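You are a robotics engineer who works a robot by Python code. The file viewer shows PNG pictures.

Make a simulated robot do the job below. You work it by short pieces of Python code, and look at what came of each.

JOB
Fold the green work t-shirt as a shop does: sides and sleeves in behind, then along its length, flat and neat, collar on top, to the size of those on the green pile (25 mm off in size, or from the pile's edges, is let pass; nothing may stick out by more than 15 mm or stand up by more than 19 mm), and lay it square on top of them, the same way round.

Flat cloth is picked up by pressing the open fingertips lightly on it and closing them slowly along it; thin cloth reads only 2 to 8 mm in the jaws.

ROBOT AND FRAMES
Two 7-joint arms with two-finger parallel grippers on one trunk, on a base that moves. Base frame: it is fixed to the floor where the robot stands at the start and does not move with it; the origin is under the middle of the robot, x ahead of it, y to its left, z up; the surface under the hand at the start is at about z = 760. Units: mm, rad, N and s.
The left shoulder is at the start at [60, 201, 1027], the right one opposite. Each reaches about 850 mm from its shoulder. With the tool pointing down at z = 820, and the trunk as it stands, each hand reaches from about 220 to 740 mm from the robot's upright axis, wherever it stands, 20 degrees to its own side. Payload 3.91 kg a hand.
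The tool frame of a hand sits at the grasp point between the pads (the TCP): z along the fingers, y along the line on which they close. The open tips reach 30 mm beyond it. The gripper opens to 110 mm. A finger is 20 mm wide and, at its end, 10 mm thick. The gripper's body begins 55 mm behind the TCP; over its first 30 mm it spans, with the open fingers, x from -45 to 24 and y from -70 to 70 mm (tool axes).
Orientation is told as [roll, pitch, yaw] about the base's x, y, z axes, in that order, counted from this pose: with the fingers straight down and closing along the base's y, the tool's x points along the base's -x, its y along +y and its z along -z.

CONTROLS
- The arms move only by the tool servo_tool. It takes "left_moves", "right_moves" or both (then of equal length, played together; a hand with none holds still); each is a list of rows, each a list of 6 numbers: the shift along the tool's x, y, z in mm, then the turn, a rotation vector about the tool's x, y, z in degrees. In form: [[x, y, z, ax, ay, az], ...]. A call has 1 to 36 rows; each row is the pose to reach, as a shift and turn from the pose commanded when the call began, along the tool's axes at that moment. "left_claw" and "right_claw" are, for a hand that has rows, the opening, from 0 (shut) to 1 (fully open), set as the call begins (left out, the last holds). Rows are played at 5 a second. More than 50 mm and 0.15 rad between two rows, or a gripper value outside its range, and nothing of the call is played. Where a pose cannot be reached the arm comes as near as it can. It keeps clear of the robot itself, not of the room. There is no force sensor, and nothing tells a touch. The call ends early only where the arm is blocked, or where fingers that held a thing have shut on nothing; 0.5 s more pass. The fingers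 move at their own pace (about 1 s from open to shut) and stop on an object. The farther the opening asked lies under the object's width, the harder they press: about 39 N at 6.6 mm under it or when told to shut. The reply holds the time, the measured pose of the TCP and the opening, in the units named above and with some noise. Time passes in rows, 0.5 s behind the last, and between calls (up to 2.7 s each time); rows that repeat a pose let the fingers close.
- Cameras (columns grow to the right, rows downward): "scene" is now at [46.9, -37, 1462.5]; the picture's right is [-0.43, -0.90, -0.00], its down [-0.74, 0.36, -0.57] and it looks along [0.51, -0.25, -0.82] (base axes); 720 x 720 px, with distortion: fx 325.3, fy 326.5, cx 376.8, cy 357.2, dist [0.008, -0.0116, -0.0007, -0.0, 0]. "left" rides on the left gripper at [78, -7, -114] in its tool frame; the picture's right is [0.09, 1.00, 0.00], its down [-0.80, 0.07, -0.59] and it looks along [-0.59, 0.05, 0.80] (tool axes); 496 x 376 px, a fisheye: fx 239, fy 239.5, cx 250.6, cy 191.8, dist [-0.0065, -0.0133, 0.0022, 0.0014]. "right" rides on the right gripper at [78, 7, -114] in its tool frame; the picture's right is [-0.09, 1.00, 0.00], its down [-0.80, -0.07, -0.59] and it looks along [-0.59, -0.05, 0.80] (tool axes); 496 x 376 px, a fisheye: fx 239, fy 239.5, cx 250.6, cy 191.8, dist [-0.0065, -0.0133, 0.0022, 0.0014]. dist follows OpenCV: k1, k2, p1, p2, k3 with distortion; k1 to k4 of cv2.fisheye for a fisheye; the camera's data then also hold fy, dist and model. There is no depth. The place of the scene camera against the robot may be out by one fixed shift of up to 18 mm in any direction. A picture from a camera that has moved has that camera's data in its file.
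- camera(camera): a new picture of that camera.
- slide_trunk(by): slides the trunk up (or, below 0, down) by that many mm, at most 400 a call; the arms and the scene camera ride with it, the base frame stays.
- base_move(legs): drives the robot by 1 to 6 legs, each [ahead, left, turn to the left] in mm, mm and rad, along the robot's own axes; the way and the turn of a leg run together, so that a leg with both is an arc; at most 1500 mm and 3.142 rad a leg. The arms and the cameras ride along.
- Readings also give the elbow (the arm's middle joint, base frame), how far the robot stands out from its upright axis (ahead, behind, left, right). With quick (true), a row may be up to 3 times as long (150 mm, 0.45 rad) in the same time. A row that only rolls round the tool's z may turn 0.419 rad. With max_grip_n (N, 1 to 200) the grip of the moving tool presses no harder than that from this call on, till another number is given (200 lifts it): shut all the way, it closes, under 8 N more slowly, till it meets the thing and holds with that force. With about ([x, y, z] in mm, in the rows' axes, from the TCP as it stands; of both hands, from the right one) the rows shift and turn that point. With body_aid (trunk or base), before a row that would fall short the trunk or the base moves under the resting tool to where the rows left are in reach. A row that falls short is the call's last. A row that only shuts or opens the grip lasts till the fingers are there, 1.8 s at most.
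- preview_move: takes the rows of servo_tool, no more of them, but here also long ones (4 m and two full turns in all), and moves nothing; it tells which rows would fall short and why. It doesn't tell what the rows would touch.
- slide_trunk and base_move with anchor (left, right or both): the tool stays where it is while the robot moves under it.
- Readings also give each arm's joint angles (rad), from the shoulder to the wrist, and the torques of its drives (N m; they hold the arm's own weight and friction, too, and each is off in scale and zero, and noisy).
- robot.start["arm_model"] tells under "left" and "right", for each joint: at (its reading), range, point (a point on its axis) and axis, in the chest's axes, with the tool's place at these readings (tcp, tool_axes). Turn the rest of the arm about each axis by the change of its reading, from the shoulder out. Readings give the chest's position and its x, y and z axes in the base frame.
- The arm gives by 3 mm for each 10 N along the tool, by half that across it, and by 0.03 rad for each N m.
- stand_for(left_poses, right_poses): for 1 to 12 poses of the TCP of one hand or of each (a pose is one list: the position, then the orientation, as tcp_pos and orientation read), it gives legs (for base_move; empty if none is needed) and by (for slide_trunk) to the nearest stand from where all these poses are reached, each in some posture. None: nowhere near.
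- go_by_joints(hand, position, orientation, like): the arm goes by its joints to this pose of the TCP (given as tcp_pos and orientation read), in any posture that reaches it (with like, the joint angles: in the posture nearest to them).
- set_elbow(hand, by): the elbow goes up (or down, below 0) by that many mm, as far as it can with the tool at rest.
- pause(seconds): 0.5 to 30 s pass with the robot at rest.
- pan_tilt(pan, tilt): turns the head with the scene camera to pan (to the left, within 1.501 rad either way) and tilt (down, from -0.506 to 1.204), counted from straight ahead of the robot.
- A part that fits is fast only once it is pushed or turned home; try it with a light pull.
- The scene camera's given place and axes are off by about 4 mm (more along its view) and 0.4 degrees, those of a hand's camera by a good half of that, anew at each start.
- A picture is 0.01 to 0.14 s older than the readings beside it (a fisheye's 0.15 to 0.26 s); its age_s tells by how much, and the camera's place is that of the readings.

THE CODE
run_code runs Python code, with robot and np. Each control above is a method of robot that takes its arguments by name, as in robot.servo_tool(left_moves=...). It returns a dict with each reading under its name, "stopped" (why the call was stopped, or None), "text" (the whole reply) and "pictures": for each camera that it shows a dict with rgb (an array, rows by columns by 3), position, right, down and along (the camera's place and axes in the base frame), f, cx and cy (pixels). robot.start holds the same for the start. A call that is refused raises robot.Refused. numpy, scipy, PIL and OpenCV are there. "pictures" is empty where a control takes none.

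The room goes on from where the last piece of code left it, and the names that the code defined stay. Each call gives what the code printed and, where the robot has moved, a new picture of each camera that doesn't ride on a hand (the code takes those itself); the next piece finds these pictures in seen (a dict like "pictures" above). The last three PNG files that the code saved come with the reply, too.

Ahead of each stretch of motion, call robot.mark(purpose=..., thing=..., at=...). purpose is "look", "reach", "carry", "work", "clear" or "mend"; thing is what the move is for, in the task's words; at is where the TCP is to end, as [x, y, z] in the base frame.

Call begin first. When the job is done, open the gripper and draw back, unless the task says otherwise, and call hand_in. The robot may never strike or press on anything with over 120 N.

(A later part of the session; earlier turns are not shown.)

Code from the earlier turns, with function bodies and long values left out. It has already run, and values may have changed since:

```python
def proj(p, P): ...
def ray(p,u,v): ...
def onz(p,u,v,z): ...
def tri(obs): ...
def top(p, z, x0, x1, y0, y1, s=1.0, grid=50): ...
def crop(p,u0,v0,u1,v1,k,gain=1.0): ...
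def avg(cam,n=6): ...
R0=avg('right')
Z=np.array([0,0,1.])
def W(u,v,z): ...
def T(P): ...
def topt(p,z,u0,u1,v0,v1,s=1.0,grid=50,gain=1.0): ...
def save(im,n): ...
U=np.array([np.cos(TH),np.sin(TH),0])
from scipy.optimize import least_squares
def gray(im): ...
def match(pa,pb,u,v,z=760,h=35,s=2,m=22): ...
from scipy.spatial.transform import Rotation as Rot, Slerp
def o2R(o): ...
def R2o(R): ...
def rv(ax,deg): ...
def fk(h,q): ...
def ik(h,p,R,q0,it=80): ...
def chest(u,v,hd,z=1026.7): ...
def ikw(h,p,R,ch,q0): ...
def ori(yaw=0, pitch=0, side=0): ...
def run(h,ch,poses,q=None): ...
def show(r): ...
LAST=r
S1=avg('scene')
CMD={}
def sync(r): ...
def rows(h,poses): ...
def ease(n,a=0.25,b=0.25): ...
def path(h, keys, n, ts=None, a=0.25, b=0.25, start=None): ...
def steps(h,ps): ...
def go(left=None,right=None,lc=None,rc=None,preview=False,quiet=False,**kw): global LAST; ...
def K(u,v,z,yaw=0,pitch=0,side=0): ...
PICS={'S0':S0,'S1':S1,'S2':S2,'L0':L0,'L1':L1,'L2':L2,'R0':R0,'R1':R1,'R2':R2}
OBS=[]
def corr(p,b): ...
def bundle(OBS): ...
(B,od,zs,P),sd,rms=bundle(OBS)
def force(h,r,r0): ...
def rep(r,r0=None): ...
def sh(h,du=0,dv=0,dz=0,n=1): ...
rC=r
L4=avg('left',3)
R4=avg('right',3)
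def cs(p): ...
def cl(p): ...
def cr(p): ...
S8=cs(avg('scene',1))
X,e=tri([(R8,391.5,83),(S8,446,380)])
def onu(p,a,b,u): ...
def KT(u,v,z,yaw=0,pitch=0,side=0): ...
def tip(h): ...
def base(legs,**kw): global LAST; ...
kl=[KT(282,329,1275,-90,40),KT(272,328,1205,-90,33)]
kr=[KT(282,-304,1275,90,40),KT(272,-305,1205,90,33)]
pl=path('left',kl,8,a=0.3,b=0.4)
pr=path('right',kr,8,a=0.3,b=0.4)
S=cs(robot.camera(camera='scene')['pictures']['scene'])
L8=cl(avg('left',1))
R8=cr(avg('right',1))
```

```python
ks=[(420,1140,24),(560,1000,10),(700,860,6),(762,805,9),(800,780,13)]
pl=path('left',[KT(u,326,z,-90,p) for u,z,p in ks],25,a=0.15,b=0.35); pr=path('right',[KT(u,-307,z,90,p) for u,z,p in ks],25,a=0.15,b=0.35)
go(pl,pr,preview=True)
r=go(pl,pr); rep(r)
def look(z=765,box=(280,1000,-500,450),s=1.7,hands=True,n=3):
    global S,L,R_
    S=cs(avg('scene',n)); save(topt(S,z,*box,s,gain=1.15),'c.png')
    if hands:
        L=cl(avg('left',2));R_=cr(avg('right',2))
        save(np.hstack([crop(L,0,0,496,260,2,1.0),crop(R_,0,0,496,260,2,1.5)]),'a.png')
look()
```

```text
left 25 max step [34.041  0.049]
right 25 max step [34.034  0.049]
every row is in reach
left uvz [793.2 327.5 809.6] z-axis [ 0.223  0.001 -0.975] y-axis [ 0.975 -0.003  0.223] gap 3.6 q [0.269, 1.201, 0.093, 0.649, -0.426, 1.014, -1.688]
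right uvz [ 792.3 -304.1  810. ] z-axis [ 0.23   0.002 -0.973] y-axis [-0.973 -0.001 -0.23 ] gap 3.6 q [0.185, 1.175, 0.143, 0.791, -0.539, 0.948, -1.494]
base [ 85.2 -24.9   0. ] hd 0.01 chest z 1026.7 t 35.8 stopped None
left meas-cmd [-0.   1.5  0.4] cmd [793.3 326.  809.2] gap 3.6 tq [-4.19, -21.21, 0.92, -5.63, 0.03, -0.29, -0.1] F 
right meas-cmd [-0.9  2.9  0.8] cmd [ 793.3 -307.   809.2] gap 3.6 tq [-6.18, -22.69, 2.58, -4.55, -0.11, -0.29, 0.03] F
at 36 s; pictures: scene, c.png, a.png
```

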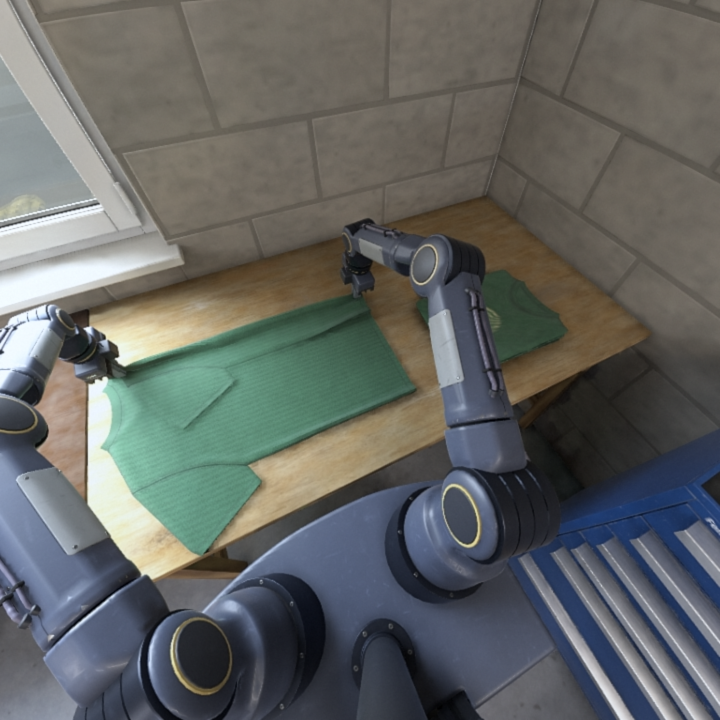

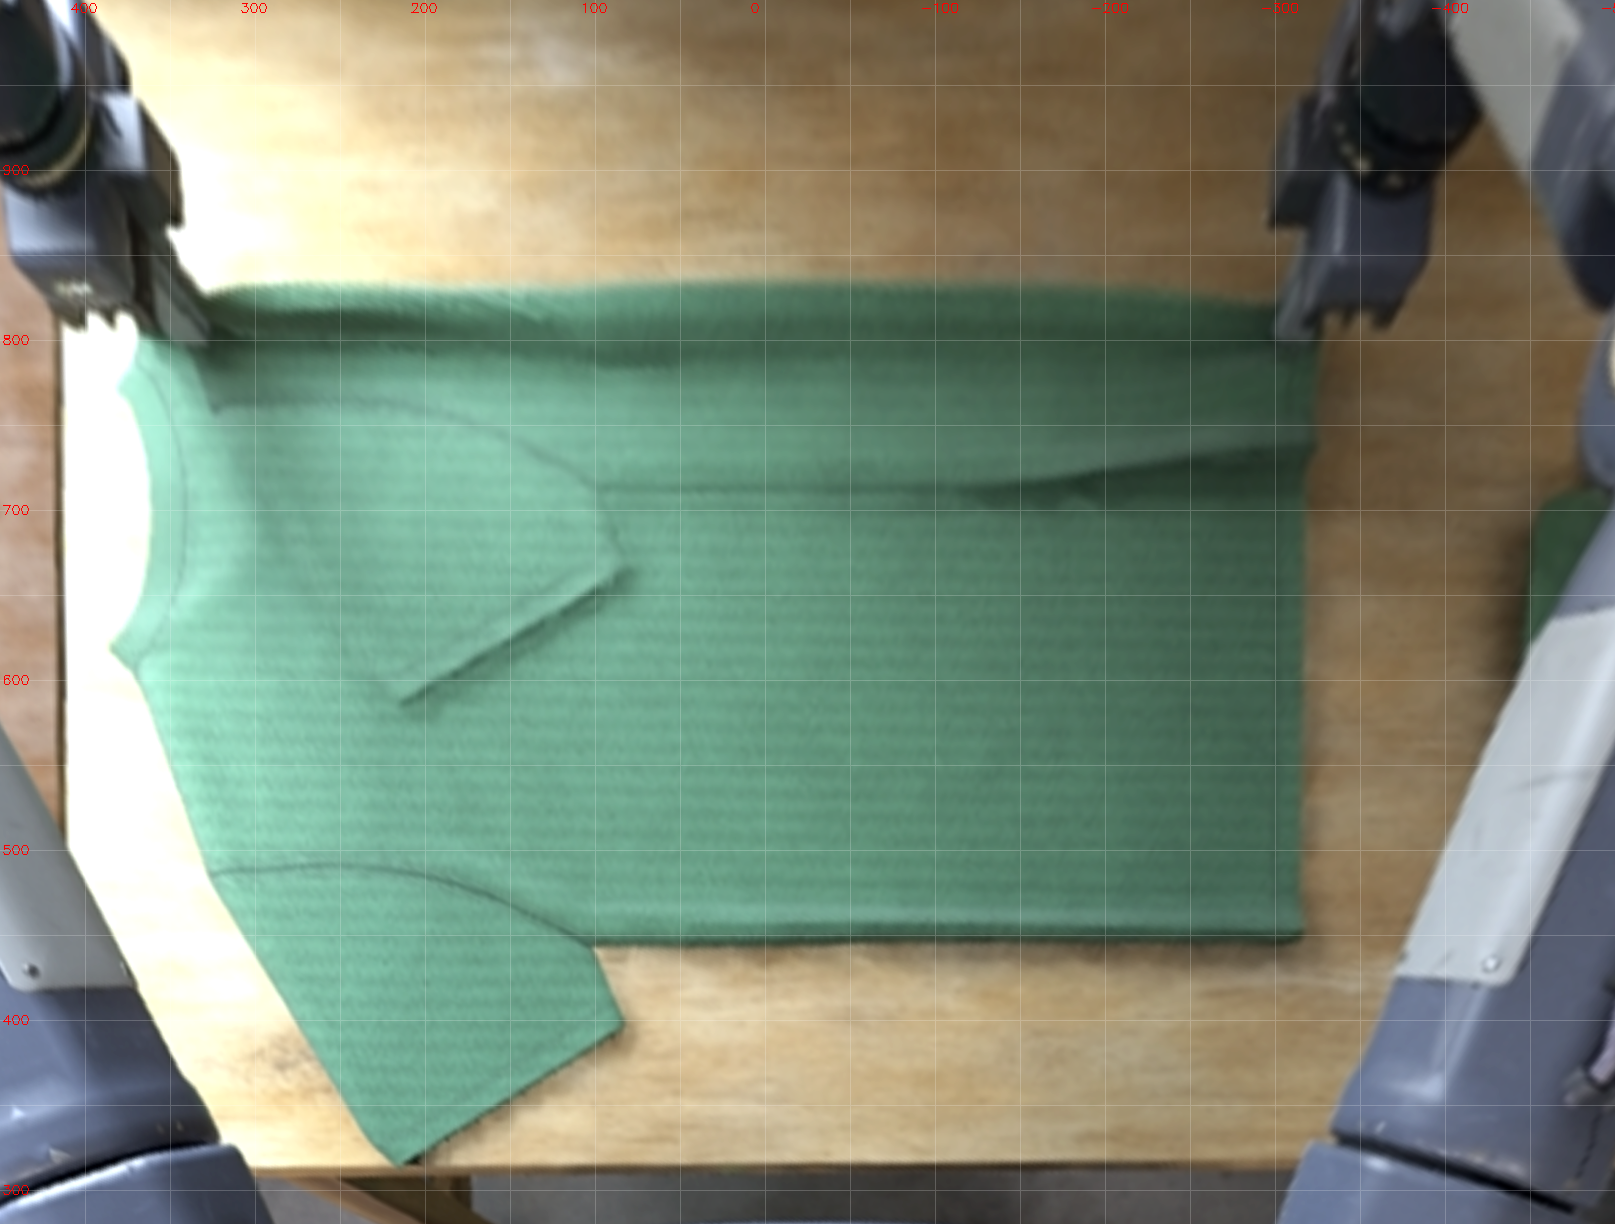

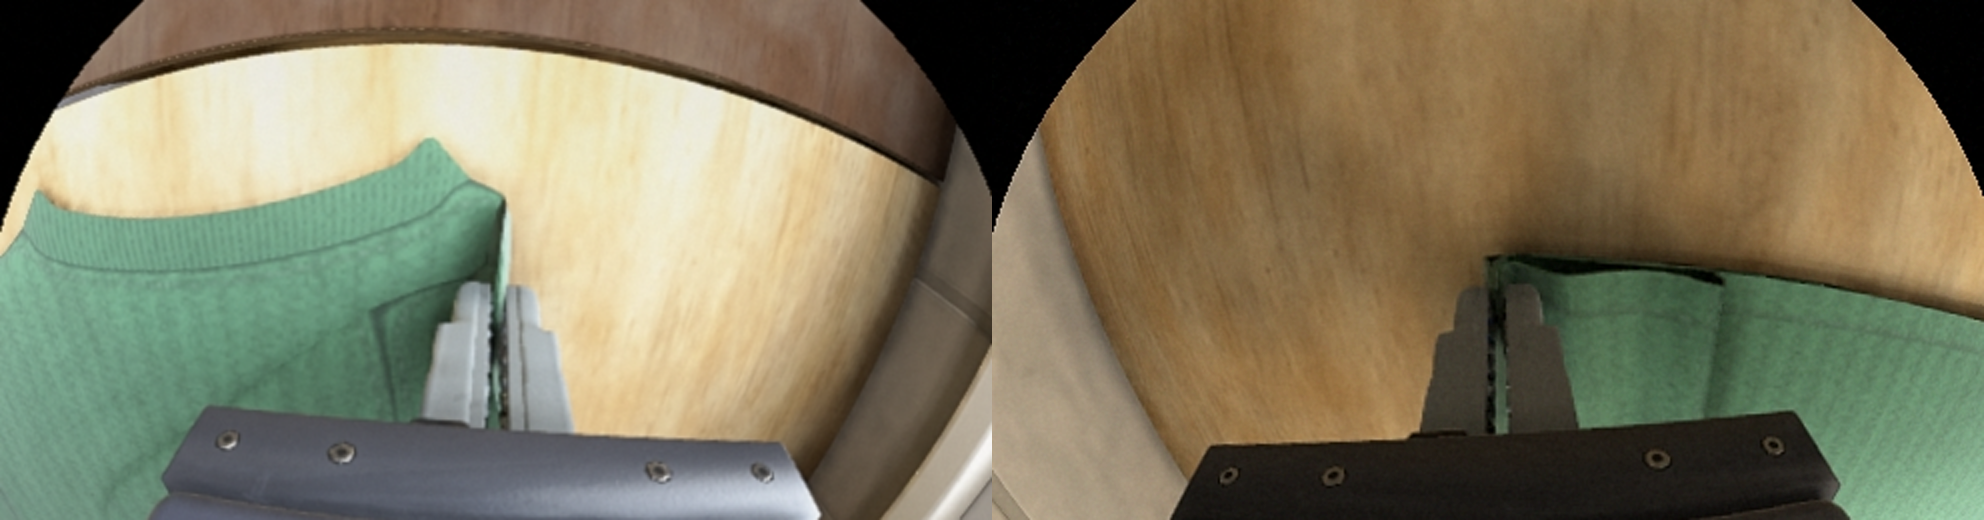

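```python
robot.mark(purpose='clear',thing='green work t-shirt',at=KT(815,326,830,-90,16)[0].round().tolist())
seq=[(800,777,13),(802,776,13),(808,778,14),(816,786,15),(820,802,16),(814,830,15)]
pl=[KT(u,326,z,-90,p) for u,z,p in seq]; pr=[KT(u,-307,z,90,p) for u,z,p in seq]
r=go(pl,pr,0.3,0.3,max_grip_n=200)
robot.mark(purpose='reach',thing='green work t-shirt',at=K(350,209,790)[0].round().tolist())
pl=path('left',[KT(720,305,865,-90,8),KT(450,230,860,-90,0),KT(351,209,815,-90,0)],15,a=0.15,b=0.35)
pr=path('right',[KT(740,-304,860,90,8),KT(550,-298,855,90,0),KT(475,-297,815,90,0)],15,a=0.15,b=0.35)
go(pl,pr,preview=True)
r=go(pl,pr,0.41,0.41); rep(r); rA=r
look()
```

```text
left uvz [805.2 327.  860.2] z-axis [ 0.262  0.002 -0.965] y-axis [ 0.965 -0.004  0.262] gap 32.5 q [0.241, 1.147, 0.103, 0.607, -0.419, 1.072, -1.693]
right uvz [ 805.6 -304.2  860.4] z-axis [ 0.261  0.004 -0.965] y-axis [-0.965 -0.002 -0.261] gap 32.8 q [0.159, 1.129, 0.159, 0.728, -0.524, 1.026, -1.517]
base [ 85.1 -24.9   0. ] hd 0.01 chest z 1026.7 t 37.9 stopped None
left 15 max step [44.239  0.052]
right 15 max step [31.821  0.048]
every row is in reach
left uvz [351.1 211.2 844.2] z-axis [ 0.003  0.005 -1.   ] y-axis [ 1.    -0.     0.003] gap 44.7 q [0.021, 0.281, -0.105, 2.501, -0.831, 0.445, -0.923]
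right uvz [ 473.8 -295.1  845.7] z-axis [ 0.004  0.004 -1.   ] y-axis [-1.    -0.001 -0.004] gap 44.7 q [0.236, 0.463, 0.075, 2.07, -0.651, 0.651, -1.21]
base [ 85.2 -24.9   0. ] hd 0.01 chest z 1026.6 t 41.9 stopped None
left meas-cmd [ 0.1  2.2 -0.8] cmd [351. 209. 845.] gap 44.7 tq [0.59, -6.76, 0.66, -2.04, 0.24, -0.12, -0.12] F 
right meas-cmd [-1.2  1.9  0.7] cmd [ 475. -297.  845.] gap 44.7 tq [-3.25, -12.32, 2.97, -2.68, 0.07, 0.1, 0.0] F
at 42 s; pictures: scene, c.png, a.png
```

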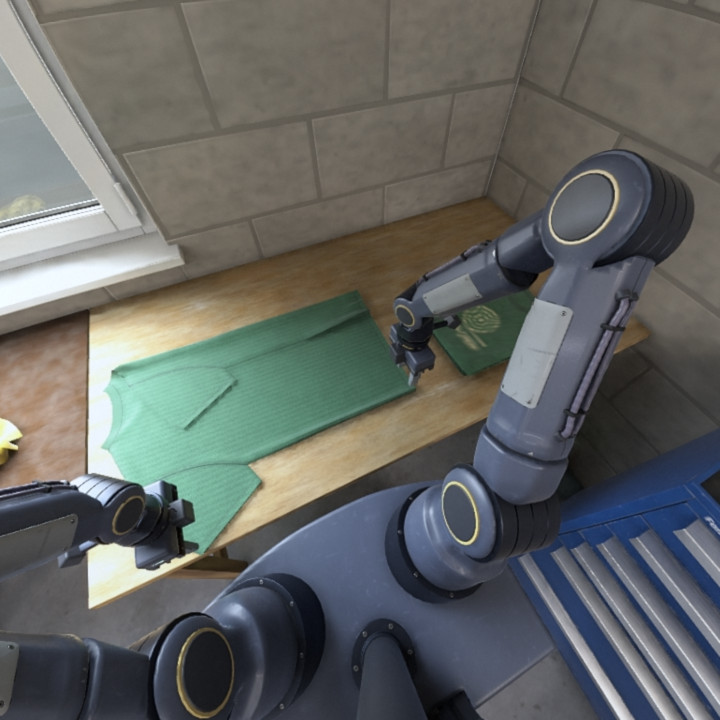

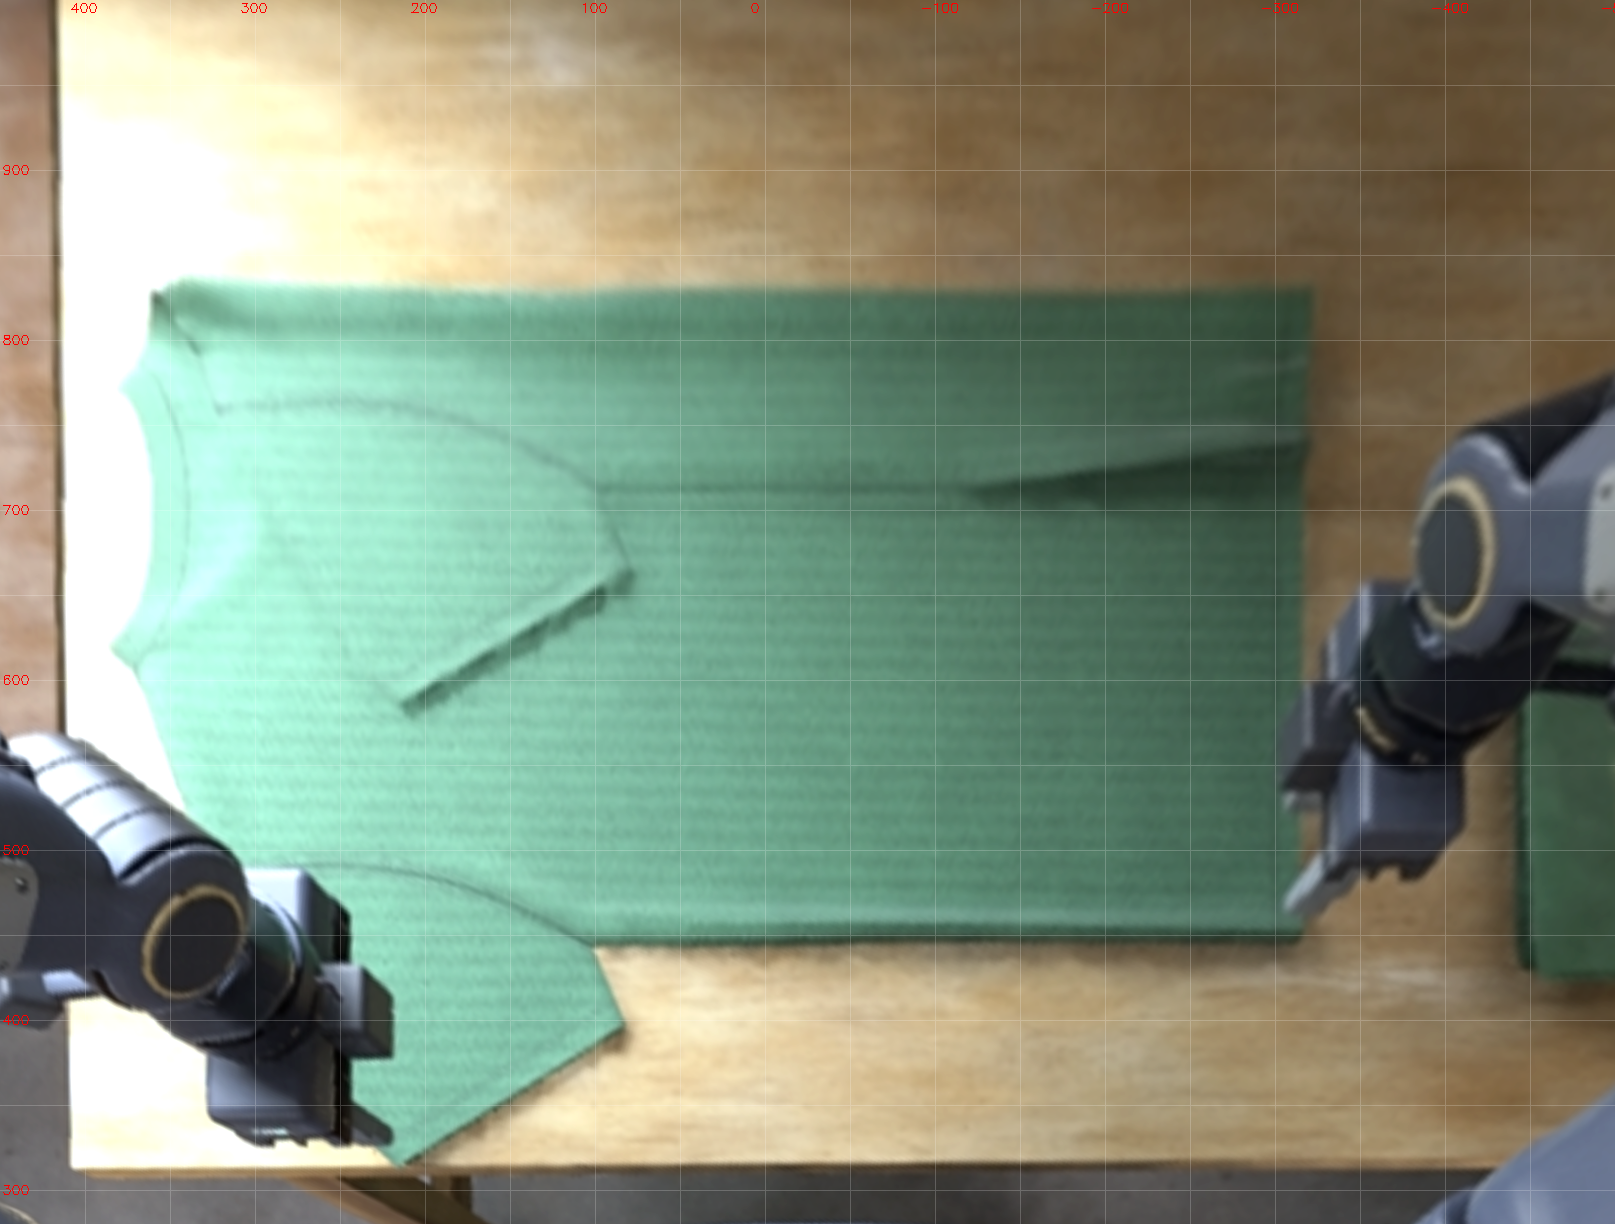

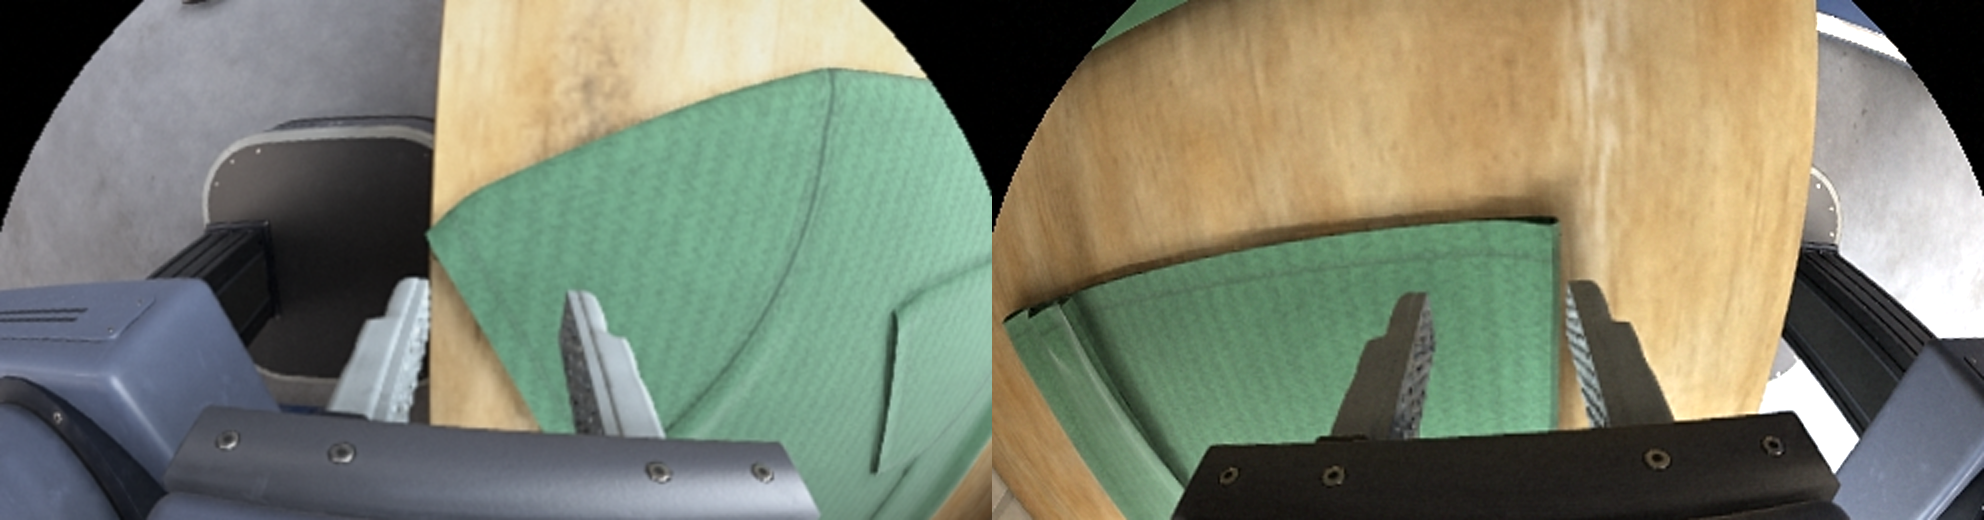

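```python
save(np.hstack([topt(L,764,280,600,100,380,3),topt(R_,764,400,720,-400,-200,3,gain=1.5)]),'a.png')
save(crop(R_,0,100,130,250,8,1.8),'b.png')
save(crop(S,270,270,400,360,10,1.5),'c.png')
```

```text
at 42 s; pictures: a.png, b.png, c.png
```

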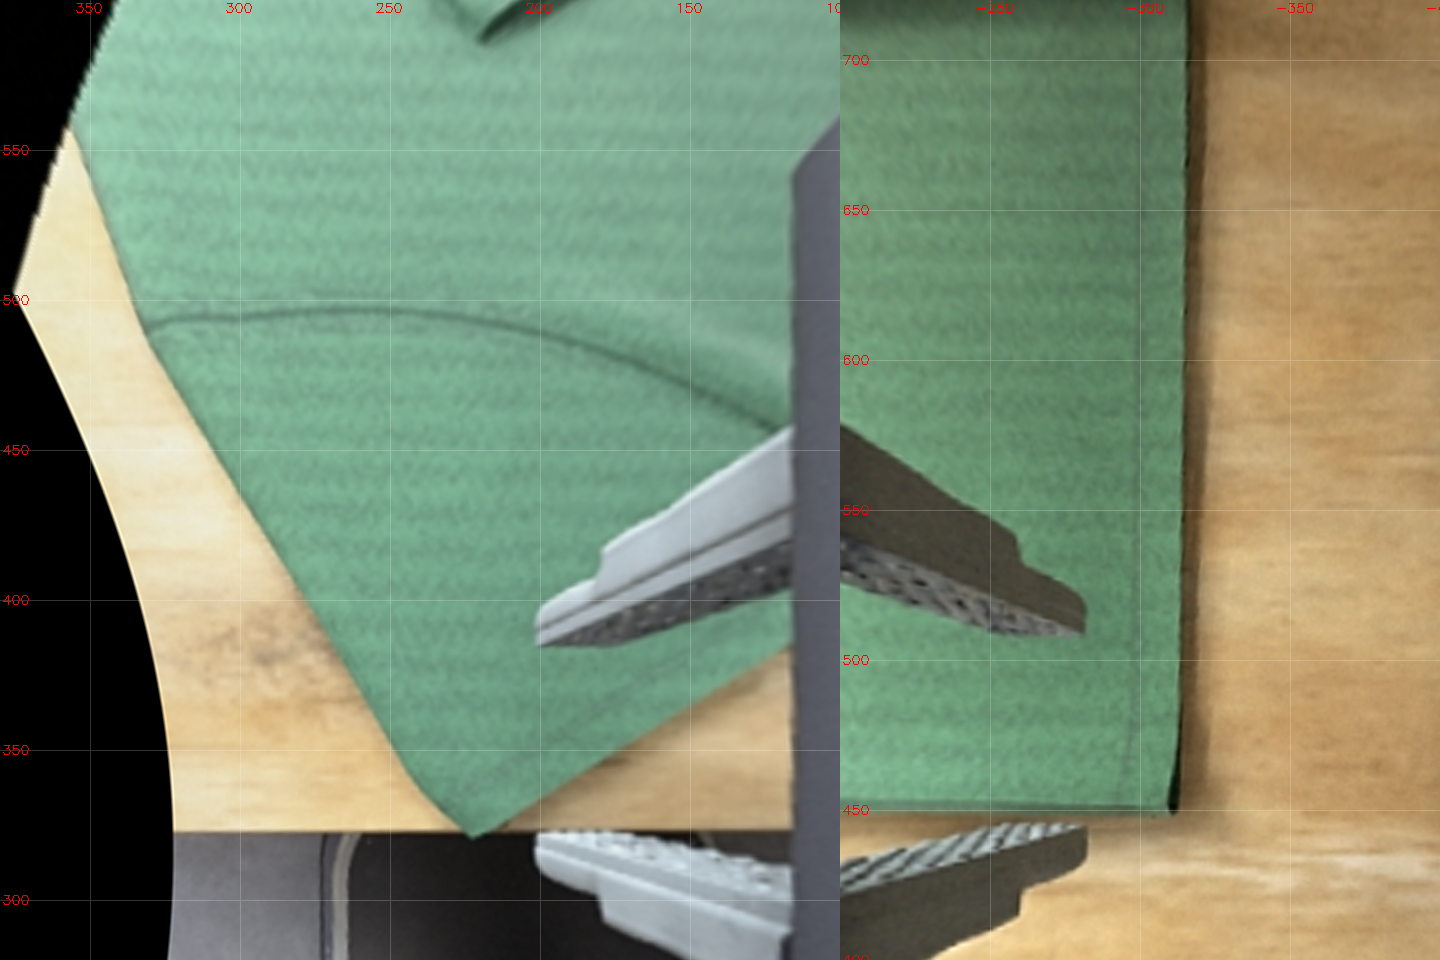

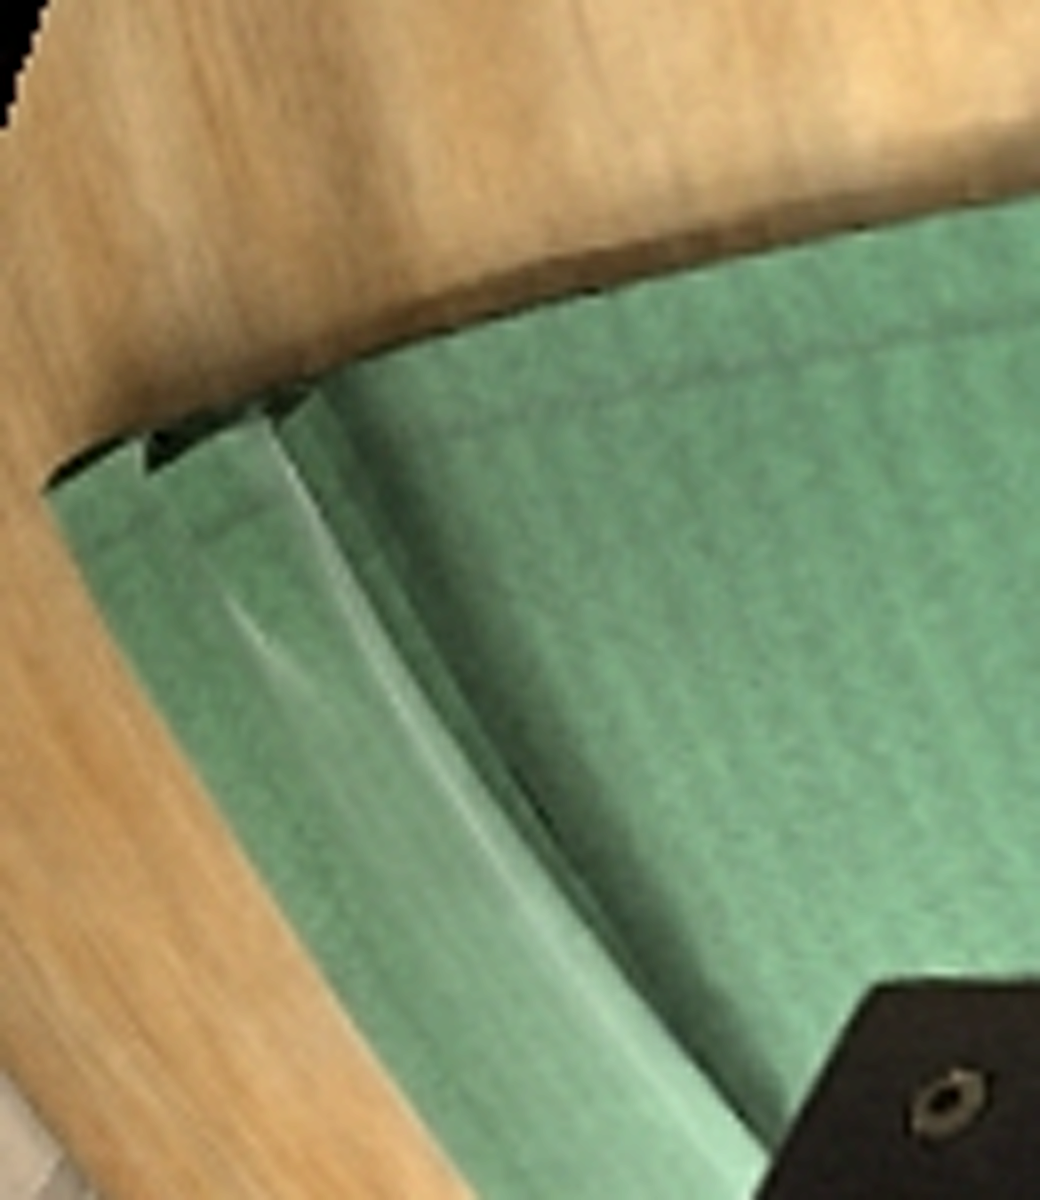

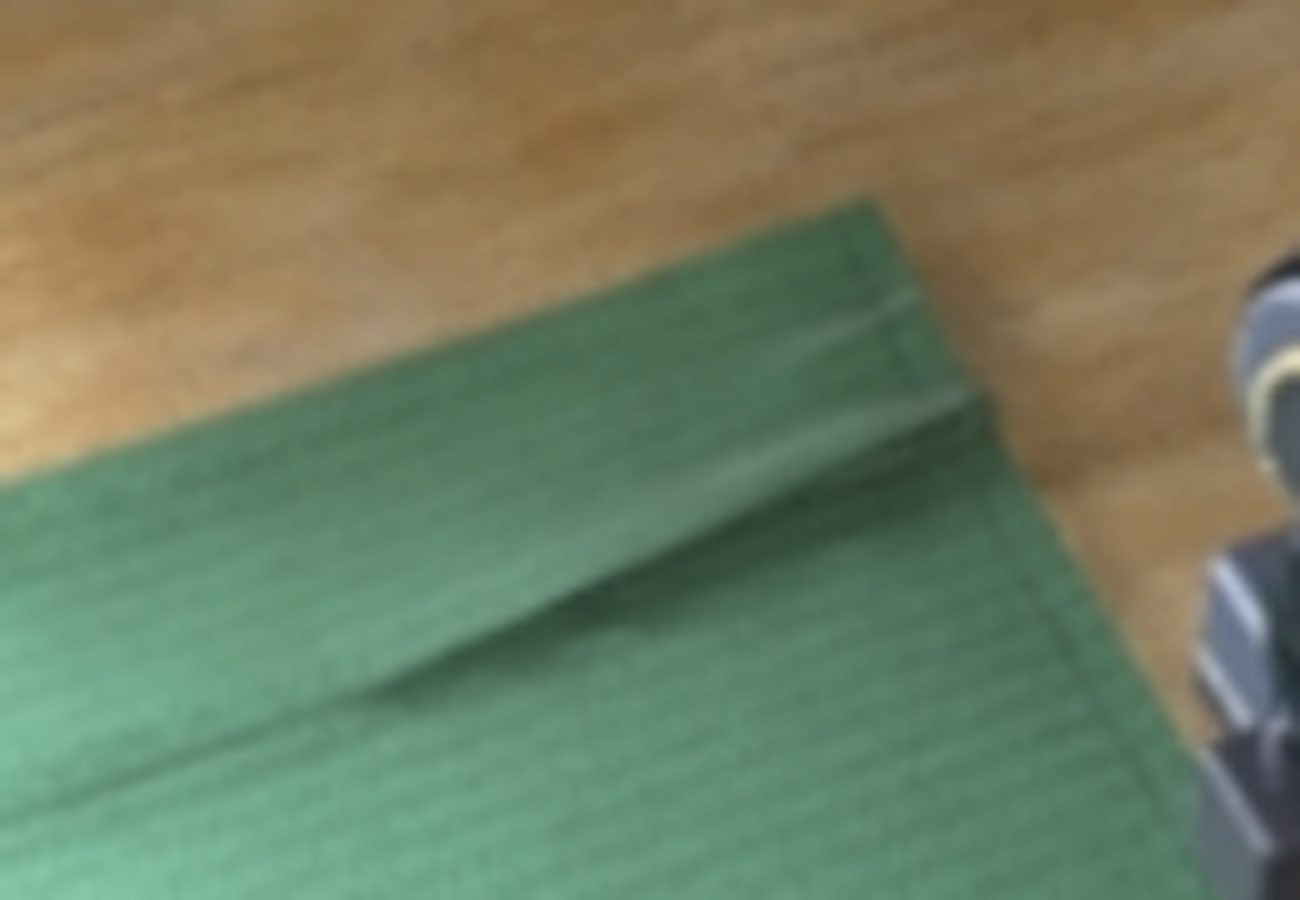

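```python
FT=[] # (pic, world point, pixel)
def tp(r,h,x,y,z): return np.array(r[h+'_tcp_pos'])+o2R(r[h+'_orientation'])@np.array([x,y,z])
for nm,p,h,pts in (('L',L4,'left',[(130+322/4,40+402/4),(130+627/4,40+424/4)]),('R',R4,'right',[(130+(1300-960)/4,40+428/4),(130+(1604-960)/4,40+404/4)])):
    g=rC[h+'_finger_gap']/2
    for s,px in zip((-1,1),pts):
        X=tp(rC,h,10,s*g,30); print(nm,px,proj(p,X).round(1),proj(corr(p,B[nm]),X).round(1)); FT.append((nm,p,X,np.array(px)))
PICS.update({'L4':L4,'R4':R4})
OBS=[(nm,u,v,[(k,uv) for k,uv in o if (nm,k) not in (('sleevetip','L0'),('white','L1'),('hemN','R1'),('hemN','R2'))]) for nm,u,v,o in OBS if nm!='sleevetip']
def bundle(OBS):
    n=len(OBS)
    def un(x): return {'S':x[:6],'L':x[6:12],'R':x[12:18]},x[18:21],x[21],x[22:].reshape(n,3)
    def f(x):
        B,od,zs,P=un(x); res=[]
        C={k:corr(p,B[k[0]]) for k,p in PICS.items()}
        Ro=rv(Z,od[2])
        for i,(nm,u,v,o) in enumerate(OBS):
            X=W(*P[i])
            for k,uv in o:
                Xk=Ro@X+np.r_[od[:2],0] if k[1]=='0' else X
                res+=list((proj(C[k],Xk)-uv)/0.5)
            res.append((P[i,2]-(760 if nm in('corner','knot','white') else 763.5))/0.7)
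        for nm,p,X,px in FT: res+=list((proj(corr(p,B[nm]),X)-px)/np.array([0.5,2.0]))
        res+=list(B['S'][:3]/10)+list(B['S'][3:]/0.006)
        for h in 'LR': res+=list(B[h][:3]/1.8)+list(B[h][3:]/0.004)
        res+=[od[0]/3,od[1]/3,od[2]/0.3,zs-764]
        return np.array(res)
    x0=np.r_[np.zeros(21),764,np.array([[u,v,764] for _,u,v,_ in OBS]).ravel()]
    s=least_squares(f,x0,loss='soft_l1',x_scale='jac')
    return un(s.x),np.sqrt(np.mean(s.fun**2))
(B,od,zs,P),rms=bundle(OBS)
print({k:np.r_[v[:3],np.degrees(v[3:])].round(2) for k,v in B.items()},od,rms)
for o,p in zip(OBS,P): print(o[0],p.round(1))
look()
X,e=tri([(S,367.5,309.5),(R_,32.5,151)]); print('puff',T(X).round(),e)
X,e=tri([(S,357,289.8),(R_,6,161)]); print('corner',T(X).round(),e)
save(np.hstack([topt(L,764,280,600,100,380,3),topt(R_,764,400,720,-400,-200,3,gain=1.5)]),'a.png')
save(np.hstack([topt(cr(R0),792,370,740,-830,-400,2,gain=1.6),topt(cs(S1),792,370,740,-830,-400,2,gain=1.6)]),'b.png')
```

```text
L (210.5, 140.5) [215.2 143.7] [210.7 142.7]
L (286.75, 146.0) [288.8 149.7] [284.2 148.5]
R (215.0, 147.0) [212.7 147.3] [216.9 146.1]
R (291.0, 141.0) [285.6 141.5] [290.5 141. ]
{'S': array([-7.1 , -8.56, -6.67, -0.03,  0.19, -0.23]), 'L': array([ 2.48,  3.09, -1.49, -0.02,  0.16,  0.08]), 'R': array([-2.49,  0.72,  0.65, -0.05,  0.16, -0.41])} [ 0.04348957  0.73661304 -0.01679162] 0.8101451372624077
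armpit [461.5  25.7 763.2]
sleevelow [413.3  12.1 763.5]
shoulder [499.5 249.8 763.1]
collarN [626.4 310.  763.1]
collarF [790.1 310.1 763.3]
hemN [ 461.9 -382.8  763.3]
hemF [ 957.5 -382.1  763. ]
corner [318.9 419.4 759.7]
text [641.6   7.5 763.7]
logo [677.5  83.1 763.7]
knot [379.  275.2 760.2]
white [ 428.6 -368.9  760.4]
armpitF [962.9  26.6 763.5]
sleeveF [1088.1  146.2  763.5]
puff [ 735. -315.  776.] [np.float64(1.8748324438861366), np.float64(1.8748324438861959)]
corner [ 815. -316.  780.] [np.float64(0.6896079182750149), np.float64(0.6896079182749739)]
at 42 s; pictures: c.png, a.png, b.png
```

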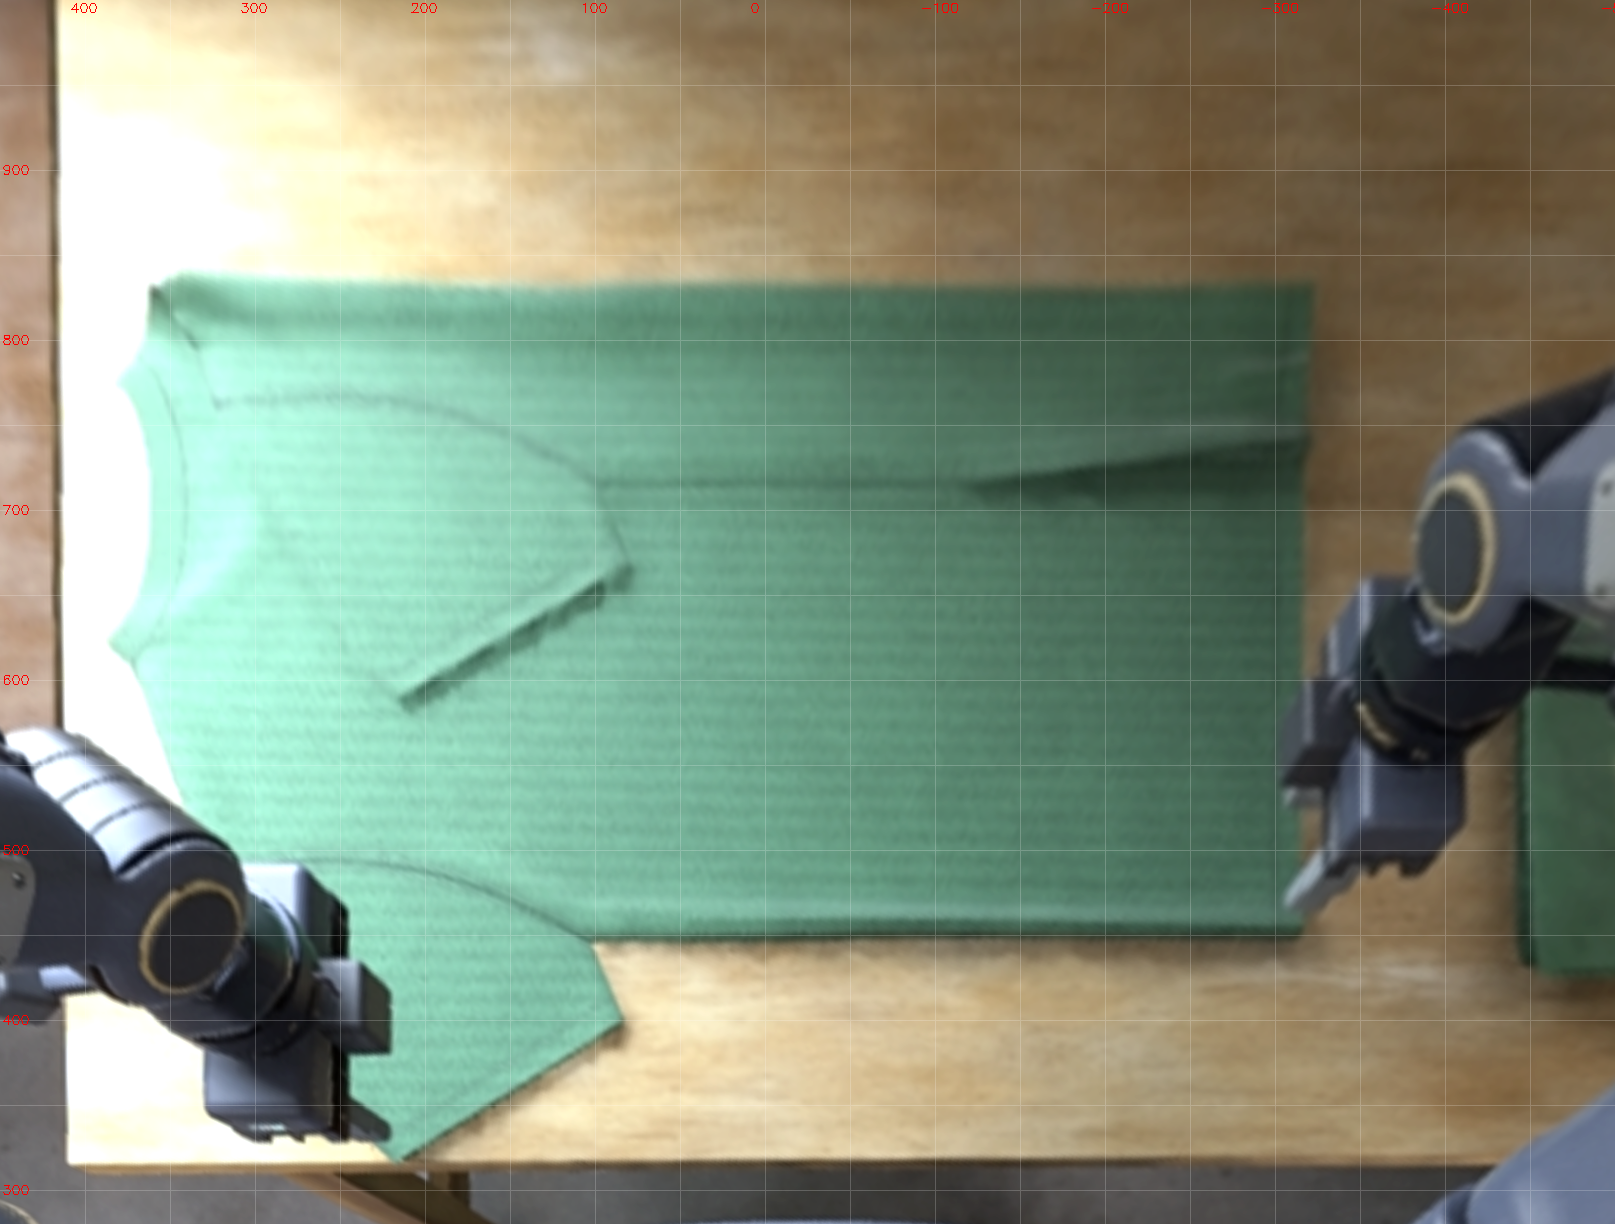

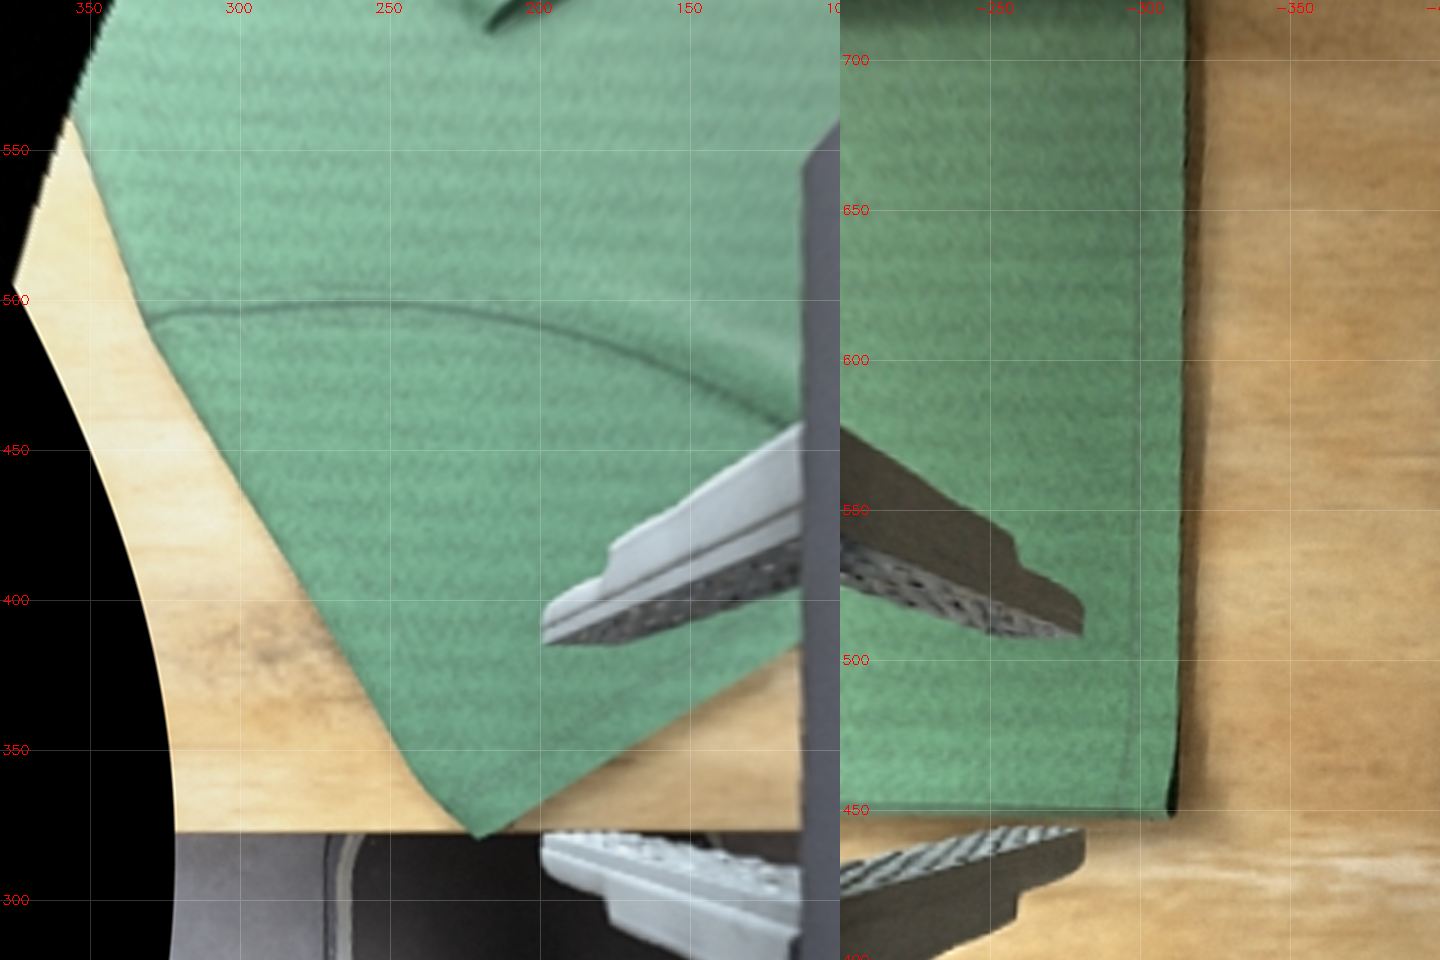

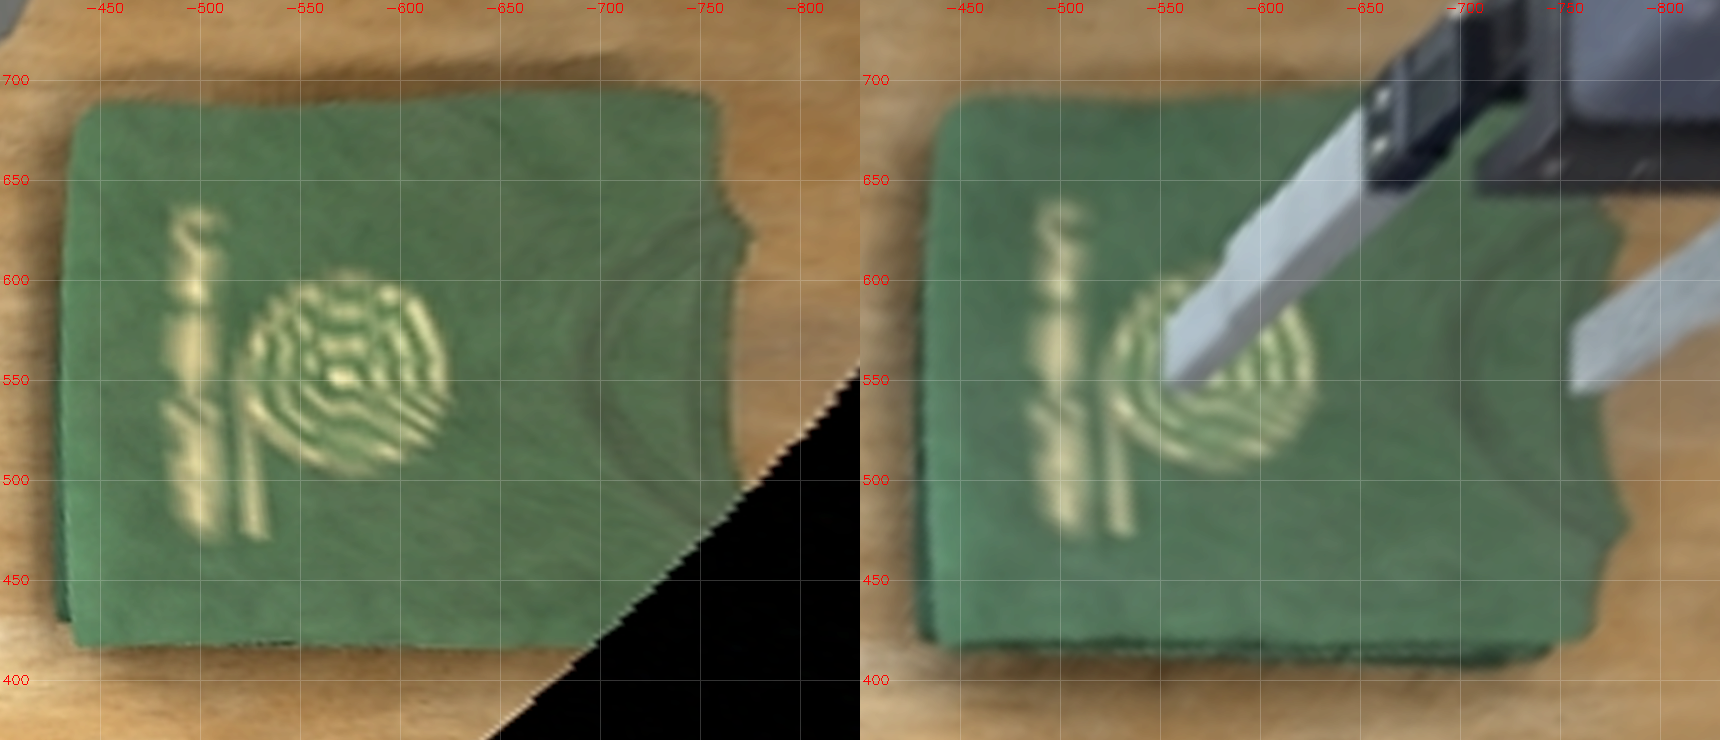

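```python
def hold(h,n): return [CMD[h]]*n
pl=path('left',[K(353,212,790.3,-90)],5,a=0.2,b=0.7); pr=path('right',[K(482,-297,789.5,90)],5,a=0.2,b=0.7)
r=go(pl,pr,quiet=True); rep(r,rA)
L4b=robot.camera(camera='left')['pictures']['left'];R4b=robot.camera(camera='right')['pictures']['right']
r=go(hold('left',8),hold('right',8),0,0,quiet=True,max_grip_n=7); rep(r,rA); print(r['clock'])
L5=avg('left',1);R5=avg('right',1)
save(np.vstack([np.hstack([crop(L4b,130,40,370,230,3),crop(R4b,130,40,370,230,3,1.8)]),np.hstack([crop(L5,130,40,370,230,3),crop(R5,130,40,370,230,3,1.8)])]),'a.png')
```

```text
left meas-cmd [-0.4  1.2  2. ] cmd [353.  212.  790.3] gap 44.5 tq [0.76, -5.51, 0.21, 1.42, 0.37, -0.26, -0.08] F [ 6.4  1.8 -0.6]
right meas-cmd [-1.6  1.3  3.2] cmd [ 482.  -297.   789.5] gap 44.7 tq [-3.64, -10.52, 1.94, -1.48, 0.02, -0.05, 0.02] F [ 0.9 -0.8  4.6]
left meas-cmd [-0.6  1.5  2. ] cmd [353.  212.  790.3] gap 4.2 tq [0.31, -6.37, 0.13, 0.41, 0.21, -0.13, -0.05] F [ 4.7  0.9 -3.7]
right meas-cmd [-0.8  2.   3.2] cmd [ 482.  -297.   789.5] gap 5.5 tq [-2.63, -10.36, 1.8, -0.76, 0.11, 0.26, 0.01] F [2.7 0.  4.7]
48.2
at 48 s; pictures: scene, a.png
```

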